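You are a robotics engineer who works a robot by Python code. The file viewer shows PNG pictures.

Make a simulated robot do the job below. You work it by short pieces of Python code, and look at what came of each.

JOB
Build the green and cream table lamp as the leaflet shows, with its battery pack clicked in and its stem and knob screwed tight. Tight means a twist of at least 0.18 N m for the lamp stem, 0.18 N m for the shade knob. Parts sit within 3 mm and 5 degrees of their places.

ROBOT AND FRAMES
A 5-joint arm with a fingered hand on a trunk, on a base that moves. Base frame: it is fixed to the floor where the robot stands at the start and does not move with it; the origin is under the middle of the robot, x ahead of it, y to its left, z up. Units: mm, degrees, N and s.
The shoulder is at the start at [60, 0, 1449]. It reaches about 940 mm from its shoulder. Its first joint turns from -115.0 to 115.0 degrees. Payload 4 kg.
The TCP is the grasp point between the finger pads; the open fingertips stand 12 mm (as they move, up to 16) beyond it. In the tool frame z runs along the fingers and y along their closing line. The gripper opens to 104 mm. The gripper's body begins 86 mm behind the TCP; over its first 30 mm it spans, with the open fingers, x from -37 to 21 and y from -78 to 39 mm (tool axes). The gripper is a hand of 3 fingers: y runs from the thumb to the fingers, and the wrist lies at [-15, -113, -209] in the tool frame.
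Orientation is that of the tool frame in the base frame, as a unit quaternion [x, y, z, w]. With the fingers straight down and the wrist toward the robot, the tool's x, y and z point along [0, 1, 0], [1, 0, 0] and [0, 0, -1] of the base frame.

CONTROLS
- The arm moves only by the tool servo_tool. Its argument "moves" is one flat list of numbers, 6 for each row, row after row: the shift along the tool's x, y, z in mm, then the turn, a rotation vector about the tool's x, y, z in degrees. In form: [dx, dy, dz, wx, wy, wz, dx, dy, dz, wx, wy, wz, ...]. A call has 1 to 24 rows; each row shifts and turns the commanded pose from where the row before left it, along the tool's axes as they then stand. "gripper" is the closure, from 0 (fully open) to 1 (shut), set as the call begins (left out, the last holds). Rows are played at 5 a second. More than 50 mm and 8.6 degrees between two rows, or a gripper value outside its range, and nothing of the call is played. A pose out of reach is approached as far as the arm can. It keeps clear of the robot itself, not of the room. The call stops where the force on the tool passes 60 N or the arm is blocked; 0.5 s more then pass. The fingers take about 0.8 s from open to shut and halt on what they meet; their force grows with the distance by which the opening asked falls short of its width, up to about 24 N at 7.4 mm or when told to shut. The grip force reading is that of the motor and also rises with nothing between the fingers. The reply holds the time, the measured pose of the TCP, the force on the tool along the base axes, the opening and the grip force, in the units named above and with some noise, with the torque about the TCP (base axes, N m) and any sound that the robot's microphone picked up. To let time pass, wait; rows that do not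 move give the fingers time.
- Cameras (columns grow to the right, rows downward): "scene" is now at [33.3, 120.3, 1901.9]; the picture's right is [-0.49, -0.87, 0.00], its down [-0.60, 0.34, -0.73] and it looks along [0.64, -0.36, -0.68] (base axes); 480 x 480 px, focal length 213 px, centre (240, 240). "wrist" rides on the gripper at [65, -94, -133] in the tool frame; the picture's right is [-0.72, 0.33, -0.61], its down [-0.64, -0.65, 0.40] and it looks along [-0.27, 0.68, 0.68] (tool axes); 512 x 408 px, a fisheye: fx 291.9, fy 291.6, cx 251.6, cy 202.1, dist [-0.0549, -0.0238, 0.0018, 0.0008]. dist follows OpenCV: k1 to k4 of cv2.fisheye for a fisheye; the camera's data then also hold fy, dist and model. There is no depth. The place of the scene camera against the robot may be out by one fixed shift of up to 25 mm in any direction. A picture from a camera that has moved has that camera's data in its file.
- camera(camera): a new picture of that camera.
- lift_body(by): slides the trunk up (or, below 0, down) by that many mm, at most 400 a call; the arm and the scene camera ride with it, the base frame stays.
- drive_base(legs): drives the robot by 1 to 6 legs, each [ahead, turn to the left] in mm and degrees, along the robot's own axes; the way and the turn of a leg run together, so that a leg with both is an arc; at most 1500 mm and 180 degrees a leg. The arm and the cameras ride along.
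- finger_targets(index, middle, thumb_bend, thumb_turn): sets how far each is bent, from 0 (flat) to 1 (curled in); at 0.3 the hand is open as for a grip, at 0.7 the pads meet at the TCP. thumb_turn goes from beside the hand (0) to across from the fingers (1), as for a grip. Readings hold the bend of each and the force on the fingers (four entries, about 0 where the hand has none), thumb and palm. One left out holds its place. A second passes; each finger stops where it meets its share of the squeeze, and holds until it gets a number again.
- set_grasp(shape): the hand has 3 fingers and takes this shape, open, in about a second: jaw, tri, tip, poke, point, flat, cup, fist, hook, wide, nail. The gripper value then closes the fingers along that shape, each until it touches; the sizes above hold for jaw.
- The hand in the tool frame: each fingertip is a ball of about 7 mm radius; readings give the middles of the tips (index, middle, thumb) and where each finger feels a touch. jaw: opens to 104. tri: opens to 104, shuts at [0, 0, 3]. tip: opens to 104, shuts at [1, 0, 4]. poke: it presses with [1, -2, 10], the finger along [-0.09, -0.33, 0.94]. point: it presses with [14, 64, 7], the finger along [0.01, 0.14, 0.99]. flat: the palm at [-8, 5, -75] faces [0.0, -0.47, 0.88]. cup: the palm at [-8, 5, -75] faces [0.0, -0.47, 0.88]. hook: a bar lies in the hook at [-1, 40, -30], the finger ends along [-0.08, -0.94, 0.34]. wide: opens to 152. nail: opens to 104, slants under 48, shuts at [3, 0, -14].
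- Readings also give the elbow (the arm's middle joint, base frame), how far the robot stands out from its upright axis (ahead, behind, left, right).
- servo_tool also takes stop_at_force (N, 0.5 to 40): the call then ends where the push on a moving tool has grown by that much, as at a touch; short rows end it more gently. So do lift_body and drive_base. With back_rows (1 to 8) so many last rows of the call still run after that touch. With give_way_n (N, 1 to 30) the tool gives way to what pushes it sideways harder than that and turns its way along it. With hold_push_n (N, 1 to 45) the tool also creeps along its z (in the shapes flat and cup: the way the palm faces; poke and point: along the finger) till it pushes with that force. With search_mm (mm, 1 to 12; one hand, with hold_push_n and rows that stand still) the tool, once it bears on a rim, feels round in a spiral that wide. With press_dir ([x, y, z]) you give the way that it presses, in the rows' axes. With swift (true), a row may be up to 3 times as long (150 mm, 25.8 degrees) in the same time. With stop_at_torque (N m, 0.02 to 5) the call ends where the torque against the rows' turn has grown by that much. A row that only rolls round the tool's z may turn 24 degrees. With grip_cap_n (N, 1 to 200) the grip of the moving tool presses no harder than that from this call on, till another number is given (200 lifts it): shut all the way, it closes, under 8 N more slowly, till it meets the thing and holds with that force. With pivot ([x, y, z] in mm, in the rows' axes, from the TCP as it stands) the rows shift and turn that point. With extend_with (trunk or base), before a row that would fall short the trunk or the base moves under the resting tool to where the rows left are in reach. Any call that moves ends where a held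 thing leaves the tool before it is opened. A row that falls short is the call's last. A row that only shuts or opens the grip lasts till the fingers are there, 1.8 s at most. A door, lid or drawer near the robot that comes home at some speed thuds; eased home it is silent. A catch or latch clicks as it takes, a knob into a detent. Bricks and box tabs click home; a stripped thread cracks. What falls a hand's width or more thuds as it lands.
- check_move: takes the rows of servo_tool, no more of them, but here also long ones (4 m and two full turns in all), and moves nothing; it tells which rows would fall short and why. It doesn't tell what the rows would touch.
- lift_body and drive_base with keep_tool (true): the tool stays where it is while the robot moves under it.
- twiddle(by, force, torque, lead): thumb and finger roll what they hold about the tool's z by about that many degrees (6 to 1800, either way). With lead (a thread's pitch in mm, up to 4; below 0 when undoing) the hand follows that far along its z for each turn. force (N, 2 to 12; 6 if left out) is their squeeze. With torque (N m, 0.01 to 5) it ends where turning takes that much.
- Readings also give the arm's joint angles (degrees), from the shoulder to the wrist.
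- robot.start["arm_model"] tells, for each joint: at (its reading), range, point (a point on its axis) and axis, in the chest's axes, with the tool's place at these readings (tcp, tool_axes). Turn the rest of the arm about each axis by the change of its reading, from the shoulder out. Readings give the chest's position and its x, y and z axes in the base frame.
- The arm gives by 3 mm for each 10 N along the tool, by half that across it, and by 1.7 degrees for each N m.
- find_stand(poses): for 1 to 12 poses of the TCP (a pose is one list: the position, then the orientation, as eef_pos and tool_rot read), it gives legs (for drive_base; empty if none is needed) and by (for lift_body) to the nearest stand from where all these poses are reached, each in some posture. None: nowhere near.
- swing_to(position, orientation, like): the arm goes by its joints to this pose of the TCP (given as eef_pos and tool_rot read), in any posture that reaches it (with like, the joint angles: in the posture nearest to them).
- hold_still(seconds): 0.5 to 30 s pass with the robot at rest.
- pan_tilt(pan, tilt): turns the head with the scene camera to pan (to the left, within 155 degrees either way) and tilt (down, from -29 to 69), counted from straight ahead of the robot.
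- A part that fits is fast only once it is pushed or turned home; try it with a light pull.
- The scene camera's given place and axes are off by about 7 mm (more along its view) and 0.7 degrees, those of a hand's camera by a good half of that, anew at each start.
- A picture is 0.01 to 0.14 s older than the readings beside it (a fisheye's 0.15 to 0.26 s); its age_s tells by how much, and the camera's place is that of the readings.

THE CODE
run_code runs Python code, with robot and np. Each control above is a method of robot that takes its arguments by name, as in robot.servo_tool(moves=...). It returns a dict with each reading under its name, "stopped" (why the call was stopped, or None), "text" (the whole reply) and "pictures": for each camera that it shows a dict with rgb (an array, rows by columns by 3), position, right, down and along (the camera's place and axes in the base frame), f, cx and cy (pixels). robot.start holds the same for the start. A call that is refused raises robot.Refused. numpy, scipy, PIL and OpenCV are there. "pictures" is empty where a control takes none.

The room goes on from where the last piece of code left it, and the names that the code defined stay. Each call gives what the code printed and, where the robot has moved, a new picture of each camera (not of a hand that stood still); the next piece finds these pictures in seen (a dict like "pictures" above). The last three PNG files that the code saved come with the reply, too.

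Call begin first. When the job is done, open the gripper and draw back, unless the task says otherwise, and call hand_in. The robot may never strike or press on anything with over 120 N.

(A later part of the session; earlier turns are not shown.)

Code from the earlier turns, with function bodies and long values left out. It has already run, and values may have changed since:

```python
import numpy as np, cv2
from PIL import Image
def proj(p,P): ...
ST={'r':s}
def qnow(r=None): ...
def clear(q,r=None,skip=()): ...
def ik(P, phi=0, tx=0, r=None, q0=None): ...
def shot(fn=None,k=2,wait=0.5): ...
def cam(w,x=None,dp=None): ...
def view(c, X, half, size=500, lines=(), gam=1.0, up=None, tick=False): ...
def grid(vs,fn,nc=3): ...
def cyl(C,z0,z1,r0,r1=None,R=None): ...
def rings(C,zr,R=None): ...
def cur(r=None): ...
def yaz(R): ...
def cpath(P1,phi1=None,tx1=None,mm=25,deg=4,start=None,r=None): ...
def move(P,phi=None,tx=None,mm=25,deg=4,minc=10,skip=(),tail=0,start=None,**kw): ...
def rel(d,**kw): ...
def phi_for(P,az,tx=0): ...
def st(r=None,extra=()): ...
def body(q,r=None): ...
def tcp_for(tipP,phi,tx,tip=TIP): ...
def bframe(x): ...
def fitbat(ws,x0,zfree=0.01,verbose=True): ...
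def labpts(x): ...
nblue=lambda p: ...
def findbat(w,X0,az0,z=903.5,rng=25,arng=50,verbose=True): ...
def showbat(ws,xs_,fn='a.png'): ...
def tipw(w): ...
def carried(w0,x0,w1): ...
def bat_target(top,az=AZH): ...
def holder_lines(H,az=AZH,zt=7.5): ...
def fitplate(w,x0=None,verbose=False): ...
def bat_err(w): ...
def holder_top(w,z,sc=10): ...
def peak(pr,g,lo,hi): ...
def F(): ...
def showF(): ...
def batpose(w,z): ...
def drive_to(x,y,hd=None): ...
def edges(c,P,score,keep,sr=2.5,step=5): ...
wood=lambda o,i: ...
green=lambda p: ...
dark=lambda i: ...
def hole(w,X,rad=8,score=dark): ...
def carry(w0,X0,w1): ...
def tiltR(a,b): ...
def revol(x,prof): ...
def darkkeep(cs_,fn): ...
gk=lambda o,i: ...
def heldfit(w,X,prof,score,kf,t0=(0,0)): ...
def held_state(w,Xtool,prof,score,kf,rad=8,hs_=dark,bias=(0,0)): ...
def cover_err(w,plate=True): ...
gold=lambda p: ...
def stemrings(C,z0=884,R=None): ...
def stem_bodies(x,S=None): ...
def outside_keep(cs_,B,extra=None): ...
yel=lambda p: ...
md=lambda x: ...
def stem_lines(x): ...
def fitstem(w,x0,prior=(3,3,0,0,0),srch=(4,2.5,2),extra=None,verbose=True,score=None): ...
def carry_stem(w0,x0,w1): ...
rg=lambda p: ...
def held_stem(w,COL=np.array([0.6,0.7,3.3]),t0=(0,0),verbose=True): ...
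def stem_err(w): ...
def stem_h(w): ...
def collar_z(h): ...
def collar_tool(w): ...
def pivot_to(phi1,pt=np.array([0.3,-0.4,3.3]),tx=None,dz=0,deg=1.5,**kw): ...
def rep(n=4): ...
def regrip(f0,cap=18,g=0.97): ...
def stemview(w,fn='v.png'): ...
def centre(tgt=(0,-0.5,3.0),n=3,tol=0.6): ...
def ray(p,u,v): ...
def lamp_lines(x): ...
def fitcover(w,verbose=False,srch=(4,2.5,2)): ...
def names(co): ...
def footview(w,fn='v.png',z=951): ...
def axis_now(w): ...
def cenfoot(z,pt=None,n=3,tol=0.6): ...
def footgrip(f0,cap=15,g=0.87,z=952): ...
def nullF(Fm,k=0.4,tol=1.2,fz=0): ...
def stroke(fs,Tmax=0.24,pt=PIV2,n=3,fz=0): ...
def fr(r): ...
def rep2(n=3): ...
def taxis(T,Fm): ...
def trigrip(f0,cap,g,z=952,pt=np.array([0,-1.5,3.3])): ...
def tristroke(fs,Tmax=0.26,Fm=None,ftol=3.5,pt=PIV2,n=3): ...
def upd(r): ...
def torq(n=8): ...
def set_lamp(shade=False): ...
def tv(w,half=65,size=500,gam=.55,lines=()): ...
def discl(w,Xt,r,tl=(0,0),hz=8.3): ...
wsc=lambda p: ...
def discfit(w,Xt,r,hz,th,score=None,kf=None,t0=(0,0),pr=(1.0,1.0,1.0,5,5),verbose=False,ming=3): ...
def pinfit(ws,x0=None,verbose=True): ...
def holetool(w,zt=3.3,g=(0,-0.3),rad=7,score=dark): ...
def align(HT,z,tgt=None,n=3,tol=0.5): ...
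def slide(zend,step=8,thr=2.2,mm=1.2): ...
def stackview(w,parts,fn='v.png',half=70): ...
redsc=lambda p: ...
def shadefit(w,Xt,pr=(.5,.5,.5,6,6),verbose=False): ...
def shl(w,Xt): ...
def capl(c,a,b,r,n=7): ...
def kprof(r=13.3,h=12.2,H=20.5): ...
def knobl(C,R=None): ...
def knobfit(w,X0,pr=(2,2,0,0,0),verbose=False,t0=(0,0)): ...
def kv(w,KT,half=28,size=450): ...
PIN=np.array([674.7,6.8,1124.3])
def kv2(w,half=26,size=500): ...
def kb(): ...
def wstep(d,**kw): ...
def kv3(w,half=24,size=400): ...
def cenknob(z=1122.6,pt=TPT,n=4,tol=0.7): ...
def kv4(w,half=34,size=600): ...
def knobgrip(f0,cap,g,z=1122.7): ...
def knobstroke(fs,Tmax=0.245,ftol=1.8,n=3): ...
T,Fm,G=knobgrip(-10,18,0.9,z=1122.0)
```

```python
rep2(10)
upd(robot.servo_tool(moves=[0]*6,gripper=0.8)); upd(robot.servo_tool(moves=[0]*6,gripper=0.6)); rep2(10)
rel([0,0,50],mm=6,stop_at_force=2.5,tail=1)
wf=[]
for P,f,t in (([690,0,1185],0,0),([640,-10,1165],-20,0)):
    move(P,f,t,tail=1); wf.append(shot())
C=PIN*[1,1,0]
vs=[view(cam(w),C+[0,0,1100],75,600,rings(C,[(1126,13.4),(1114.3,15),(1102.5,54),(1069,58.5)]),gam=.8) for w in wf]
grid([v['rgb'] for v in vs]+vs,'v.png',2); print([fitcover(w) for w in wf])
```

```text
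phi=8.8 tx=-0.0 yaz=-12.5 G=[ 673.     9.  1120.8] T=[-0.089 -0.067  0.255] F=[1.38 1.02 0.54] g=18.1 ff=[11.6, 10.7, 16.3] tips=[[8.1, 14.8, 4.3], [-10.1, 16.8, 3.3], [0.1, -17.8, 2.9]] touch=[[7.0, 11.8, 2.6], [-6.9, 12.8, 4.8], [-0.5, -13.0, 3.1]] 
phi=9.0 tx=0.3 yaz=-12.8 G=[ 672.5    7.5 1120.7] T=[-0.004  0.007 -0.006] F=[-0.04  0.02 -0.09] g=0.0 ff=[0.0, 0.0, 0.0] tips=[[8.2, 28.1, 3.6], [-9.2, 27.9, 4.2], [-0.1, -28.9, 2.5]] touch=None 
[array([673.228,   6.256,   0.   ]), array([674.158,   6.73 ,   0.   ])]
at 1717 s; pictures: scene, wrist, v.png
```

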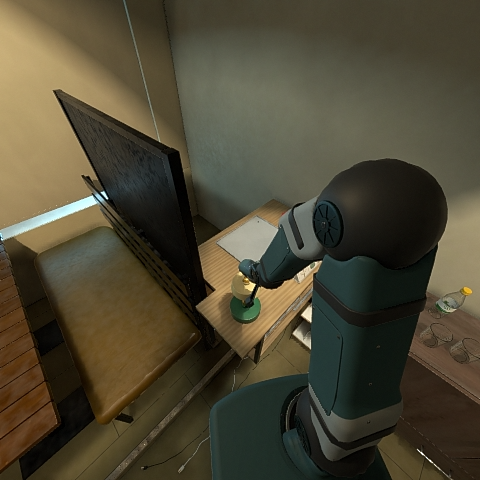

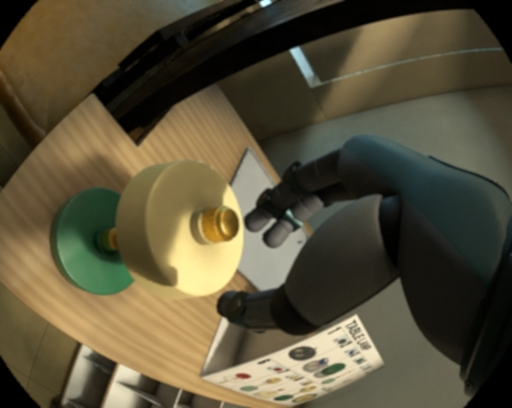

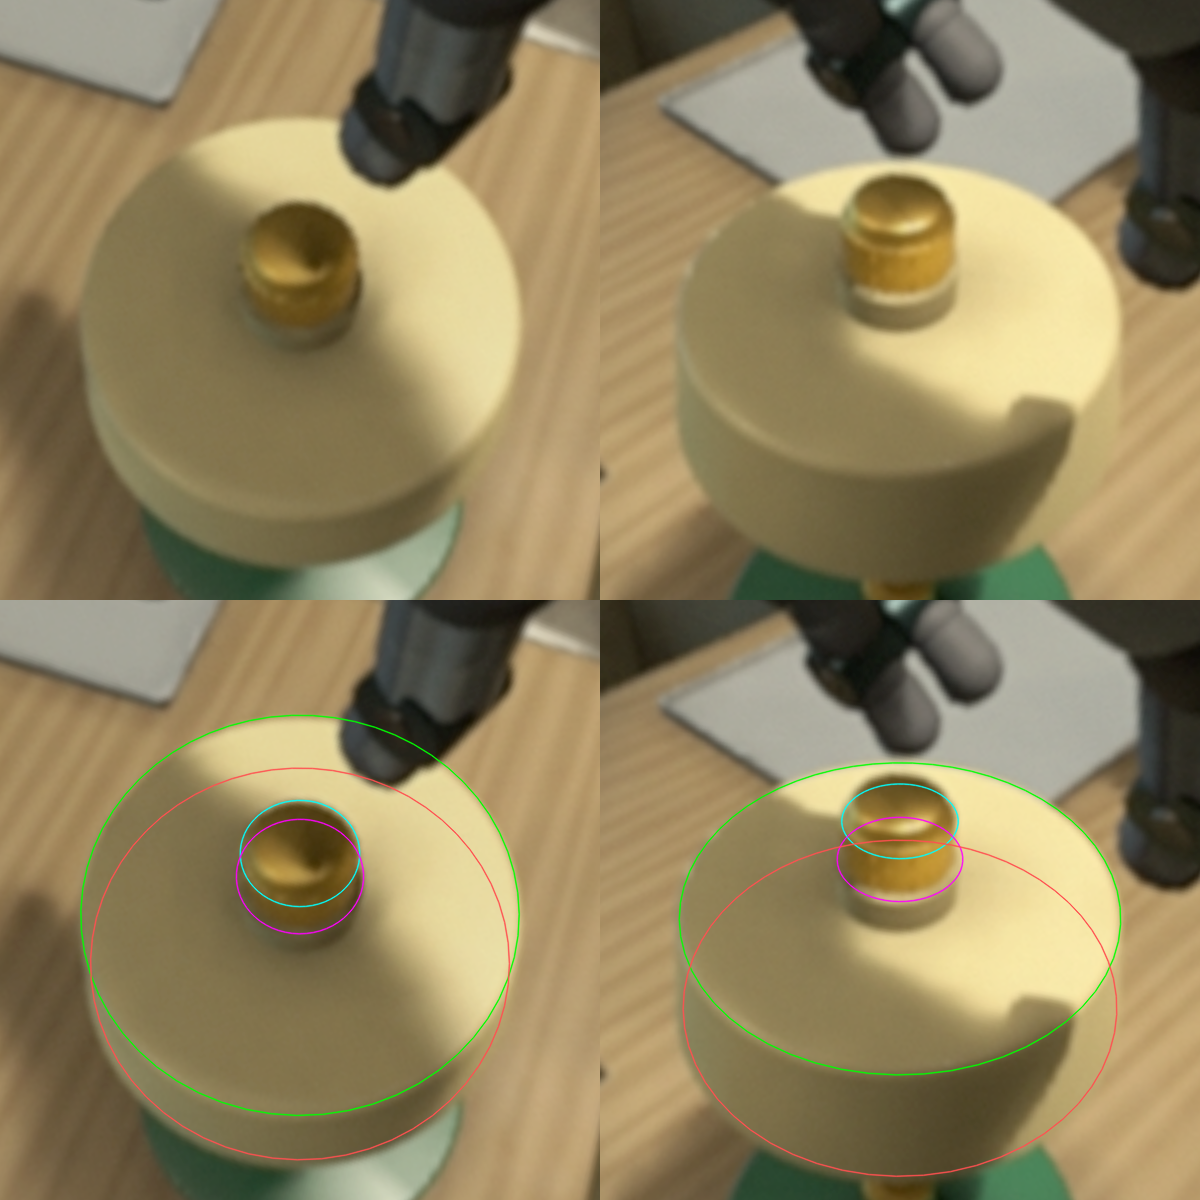

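```python
set_lamp(True); upd(robot.servo_tool(moves=[0]*6,gripper=0.0,grip_cap_n=200)); ST['open']=60
move([620,-30,1200],-10,0,minc=15)
ws2=[]
for P,f,t in (([560,-60,1150],-35,0),([640,-200,1180],15,0),([690,-260,1090],30,-10)):
    q,e=ik(P,f,t); print(P,round(e,1),clear(q))
    try: move(P,f,t,tail=1,minc=35); ws2.append(shot())
    except RuntimeError as e: print(e)
v0=view(cam(ws2[0]),C+[0,0,1020],150,800,gam=.8); v1=view(cam(ws2[0]),C+[0,0,1116],35,800,gam=.8); grid([v0,v1],'v.png',2)
v=view(cam(ws2[-1]),np.array([915,-420,1020.]),230,1100,gam=.9); Image.fromarray(v['rgb']).save('v2.png')
```

```text
[560, -60, 1150] 55.6 (18.1, 'lamp', 'f')
unreachable [ 608.08  -35.92 1189.36] 0.5021249865520758
[640, -200, 1180] 0.0 (136.1, 'lamp', 'th')
[690, -260, 1090] 0.0 (133.0, 'lamp', 'cam')
at 1731 s; pictures: scene, wrist, v.png, v2.png
```

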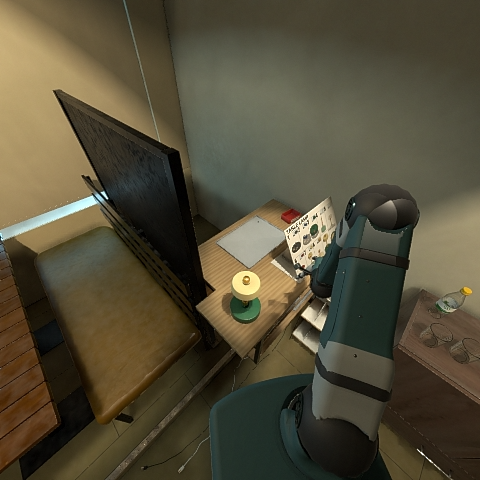

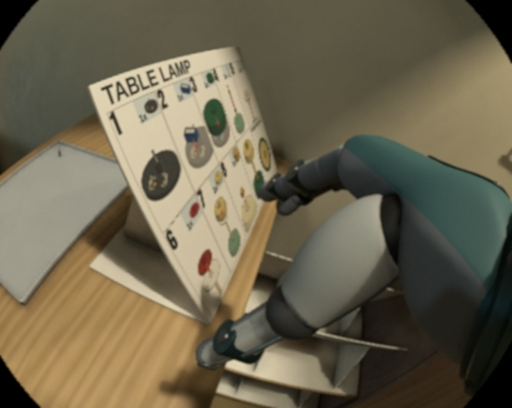

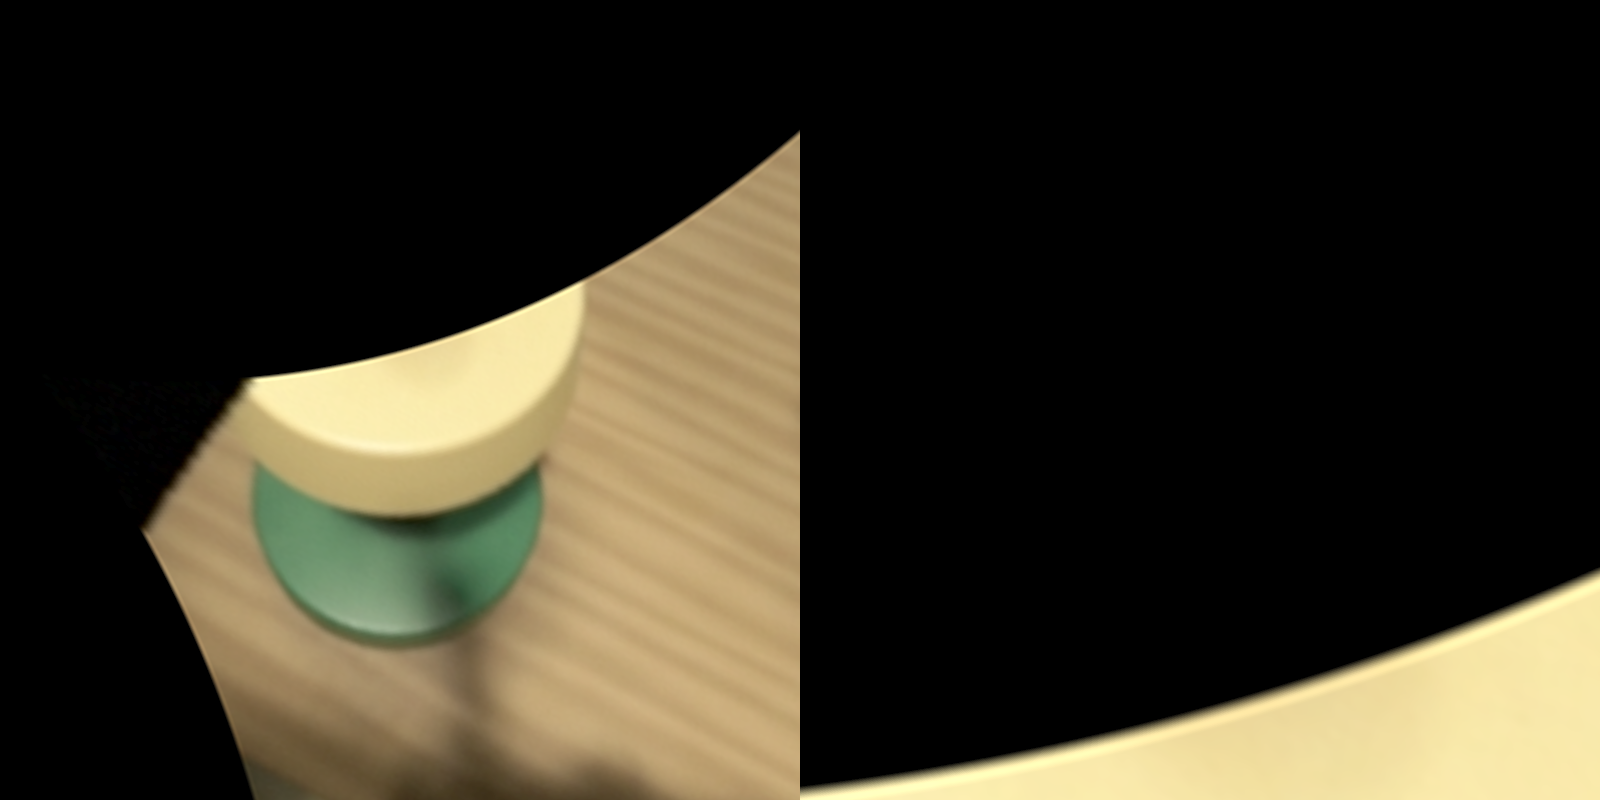

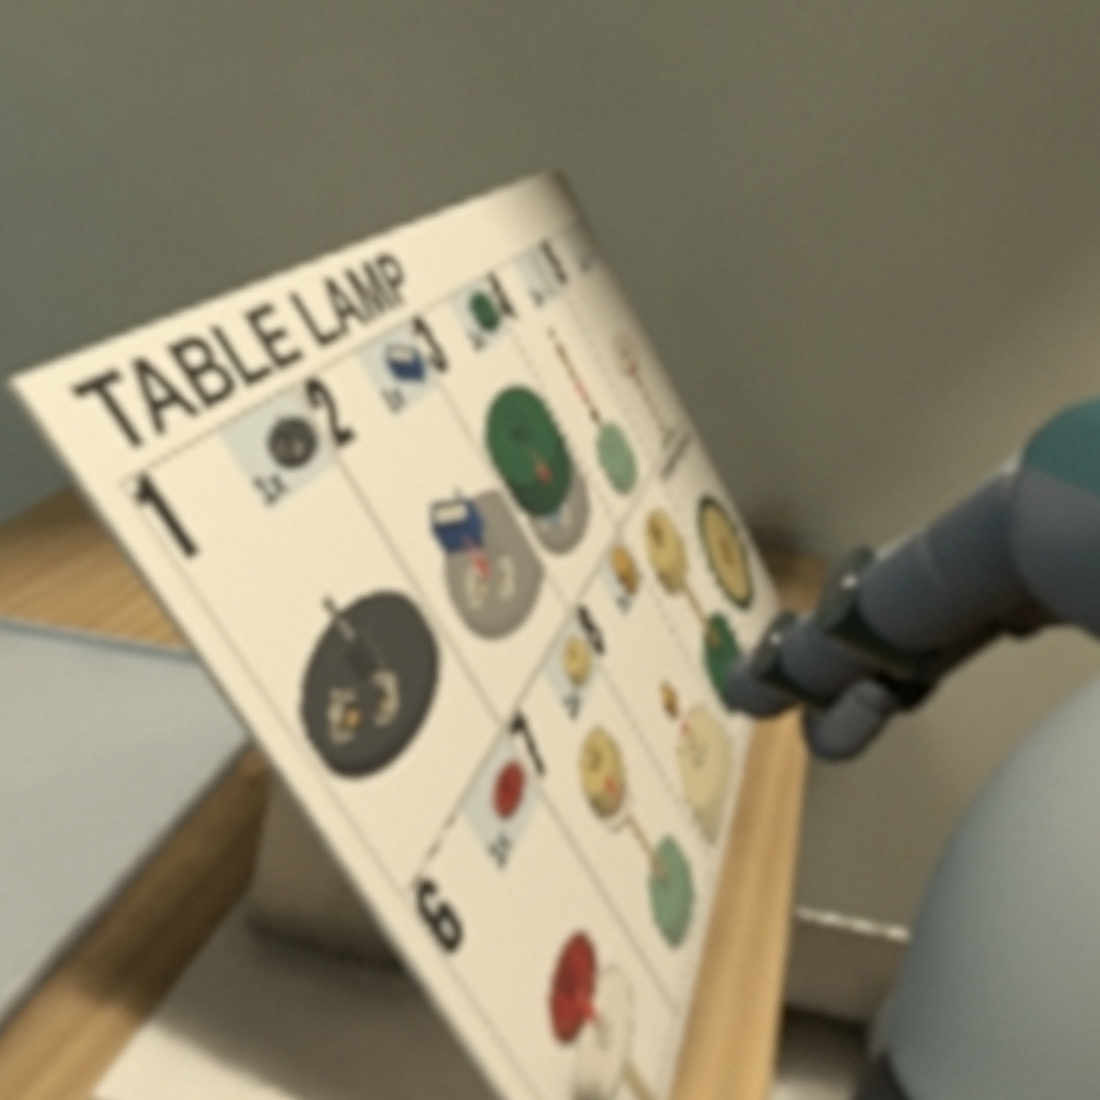

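```python
import os,glob
print(os.getcwd(),sorted(glob.glob('*.png'),key=os.path.getmtime))
def walk(o,name,d=0):
    if isinstance(o,dict):
        if 'rgb' in o and 'position' in o and 'along' in o and o.get('model')=='fisheye': yield name,o
        elif d<3:
            for k,x in list(o.items()): yield from walk(x,f'{name}[{k!r}]',d+1)
    elif isinstance(o,(list,tuple)) and d<3 and len(o)<60:
        for i,x in enumerate(o): yield from walk(x,f'{name}[{i}]',d+1)
P5=np.array([1020,-540,1030.]); cand=[]
for k,o in list(globals().items()):
    if k.startswith('_') or k=='G_': continue
    for n,c in walk(o,k):
        cand.append((round(float(np.linalg.norm(np.array(c['position'])-P5))),n,np.round(c['position']).tolist()))
print(sorted(cand)[:12])
move([640,-200,1200],0,0,tail=1,minc=35); st()
```

```text
/workdir/runs/start0 ['c.png', 'b.png', 'a.png', 'w0.png', 'w.png', 'v.png', 'v2.png']
[(340, 'wA', [1069.0, -203.0, 1025.0]), (341, 'cs_[1]', [1037.0, -200.0, 1028.0]), (341, 'w1', [1068.0, -203.0, 1042.0]), (341, 'w2', [1068.0, -203.0, 1042.0]), (343, 'wk2[1]', [1033.0, -198.0, 1033.0]), (359, 'cs_[2]', [993.0, -183.0, 1018.0]), (359, 'wk2[2]', [989.0, -182.0, 1023.0]), (378, 'wk[1]', [1045.0, -164.0, 1055.0]), (380, 'cs_[0]', [1129.0, -180.0, 1083.0]), (380, 'wk2[0]', [1125.0, -179.0, 1089.0]), (380, 'wk[2]', [1125.0, -179.0, 1089.0]), (390, 'wB', [1118.0, -163.0, 1039.0])]
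t=1735.9 P=[ 641.3 -198.8 1200.6] phi=-0.0 tx=-0.2 yaz=-26.1 F=[0.2, -0.3, -0.3] T=[0.03, 0.01, -0.02] w=97.5 g=0.1 ff=[0.0, 0.0, 0.0, 0.0, 0.0, 0.1] tips=[[7.9, 56.8, 3.6], [-8.7, 58.5, 4.0], [-0.4, -59.8, 1.0]] stop=None
at 1736 s; pictures: scene, wrist
```

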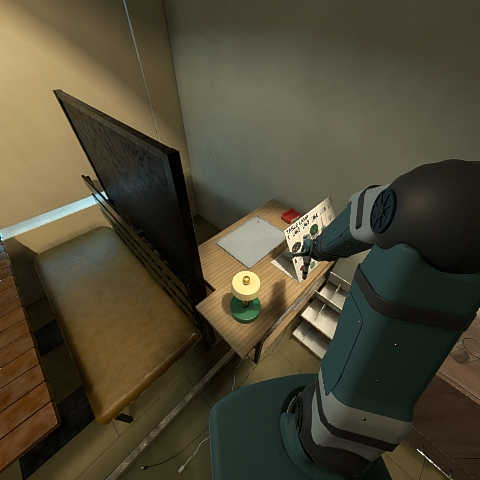

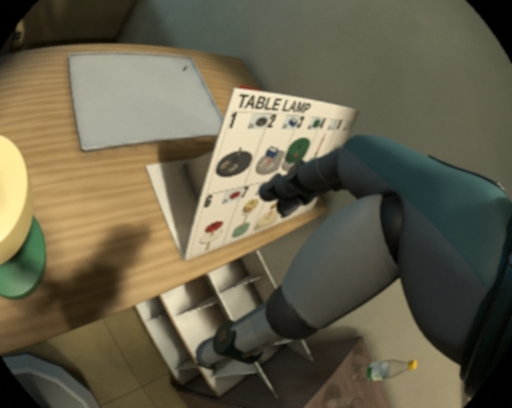

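```python
nrm=np.array([-0.85,-0.52,0.]); best=[]
for k,o in list(globals().items()):
    if k.startswith('_') or k=='G_': continue
    for n,c in walk(o,k):
        d=np.array(c['position'])-P5; D=np.linalg.norm(d); u=proj(c,P5)
        if 10<u[0]<500 and 10<u[1]<400: best.append((round(float(d@nrm/D**2*1000),2),n,np.round(c['position']).tolist(),u.round().tolist(),c))
best.sort(key=lambda t:-t[0])
for b in best[:10]: print(b[:4])
grid([view(b[4],P5,120,500) for b in best[:6]],'v.png',3)
```

```text
(1.15, 'Wb', [721.0, -415.0, 1273.0], [99.0, 166.0])
(0.85, 'W2', [540.0, -270.0, 1131.0], [139.0, 148.0])
(0.67, 'Wa', [697.0, -287.0, 1244.0], [248.0, 137.0])
(0.45, "s['pictures']['wrist']", [256.0, -34.0, 1152.0], [324.0, 18.0])
(0.45, 'W0', [256.0, -34.0, 1152.0], [324.0, 18.0])
(0.45, 'Wc', [603.0, -165.0, 1236.0], [359.0, 101.0])
(0.45, "V['c']", [603.0, -165.0, 1236.0], [359.0, 101.0])
(0.41, 'c', [626.0, -162.0, 1218.0], [230.0, 107.0])
(0.41, 'ws2[1]', [626.0, -162.0, 1218.0], [230.0, 107.0])
(0.3, 'ws2[0]', [596.0, -111.0, 1326.0], [279.0, 96.0])
at 1736 s; pictures: v.png
```

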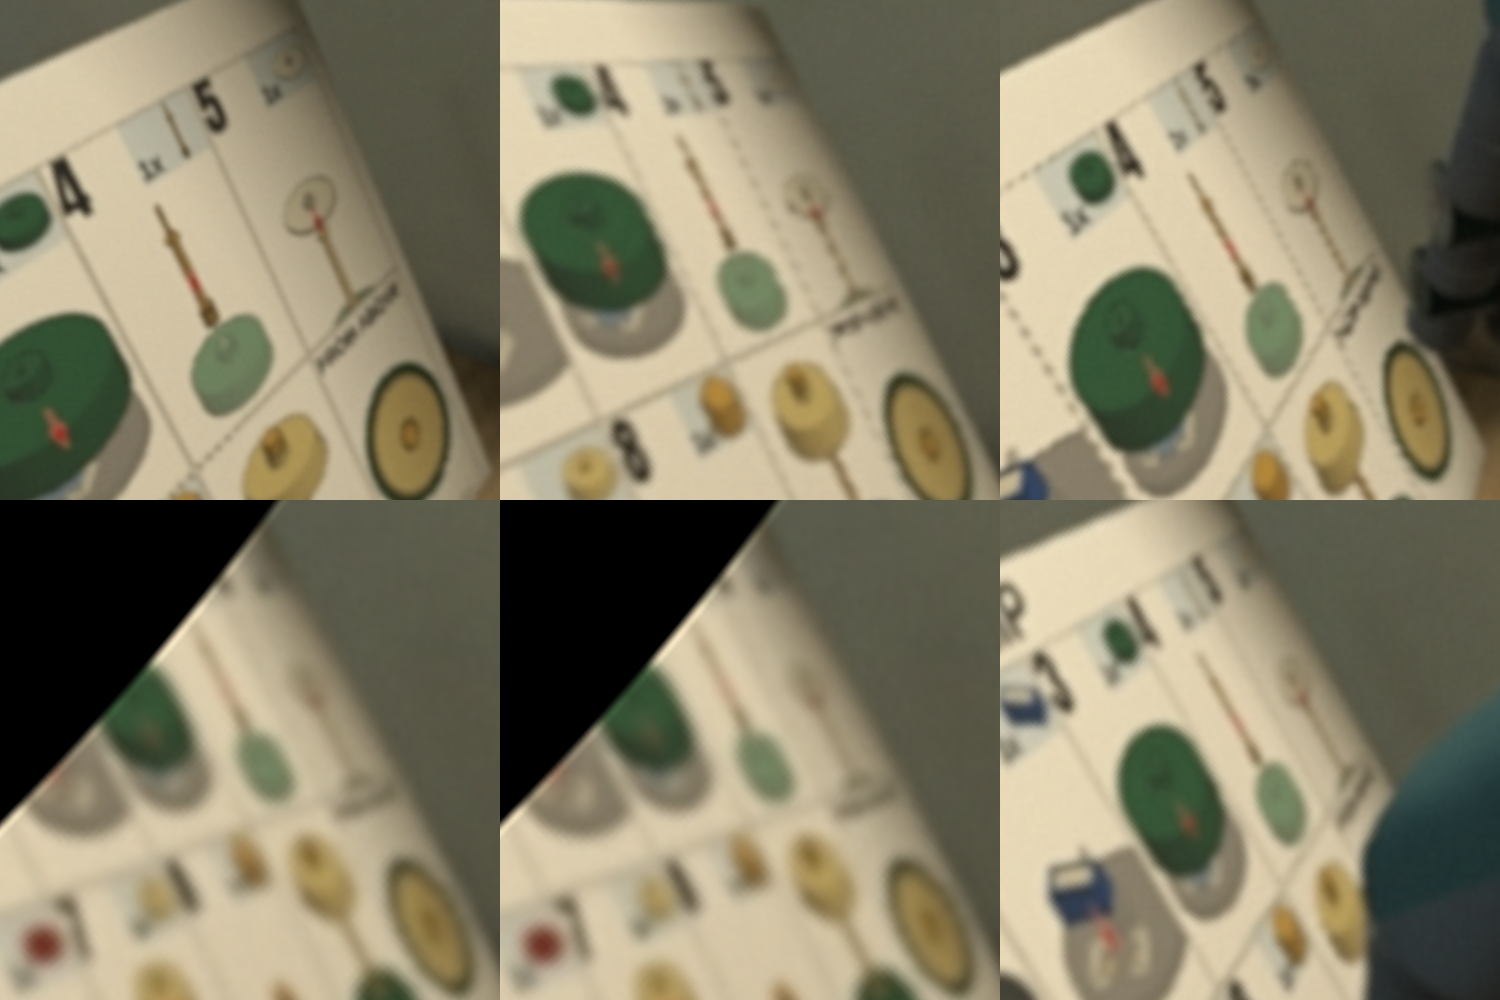

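```python
r=upd(robot.hold_still(seconds=3)); print(r['mean force'],r['width'],clear(qnow()))
sc=robot.camera(camera='scene')['pictures']['scene']
grid([view(sc,np.array([674,7,1010.]),170,600,gam=.8),view(sc,np.array([900,-150,950.]),420,600,gam=.8)],'v.png',2)
```

```text
[0.02, 0.14, -0.05] 97.5 (160.5, 'lamp', 'th')
at 1741 s; pictures: scene, wrist, v.png
```

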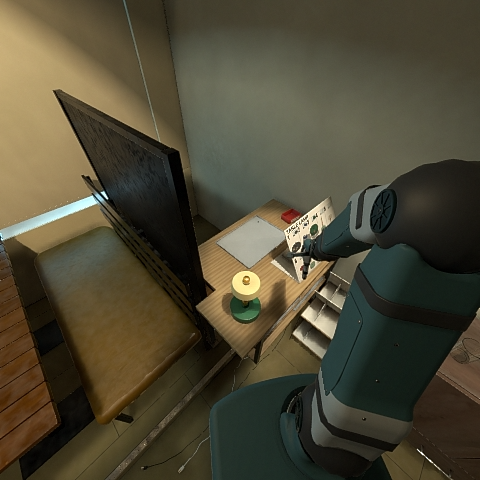

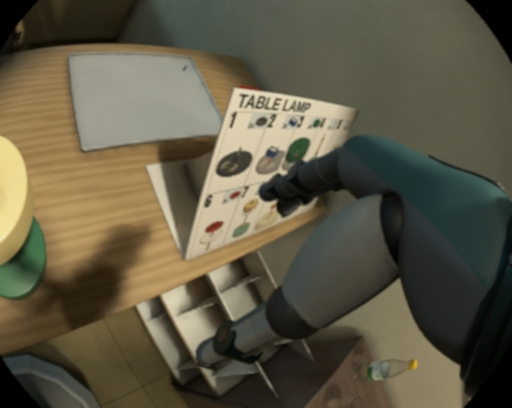

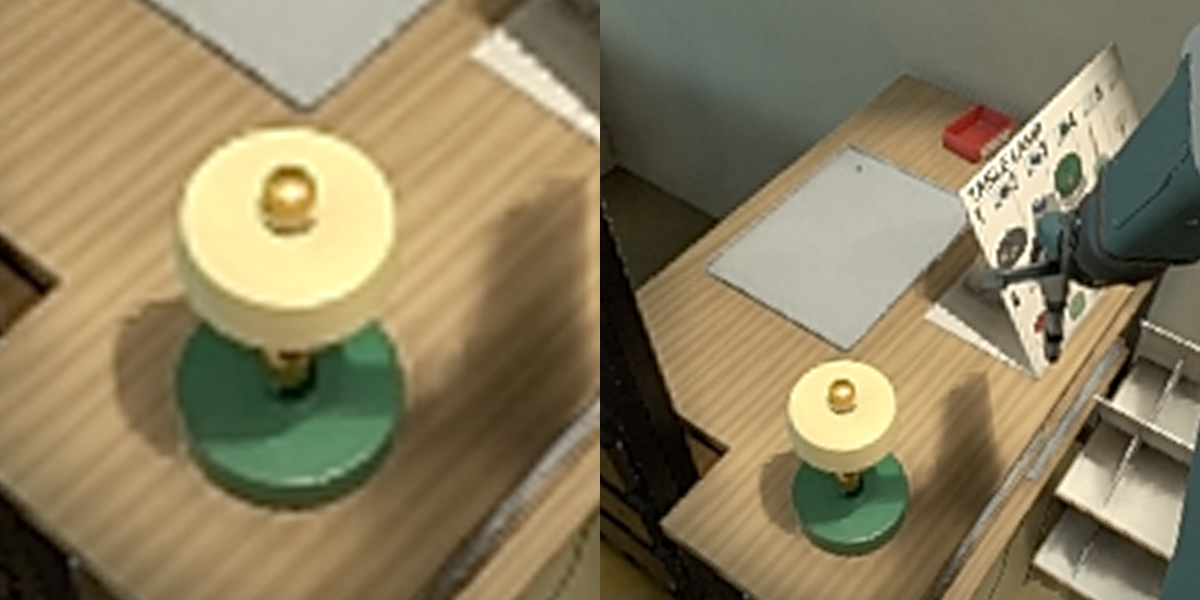

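Request:
hand_in()

```text
Handed in.
```

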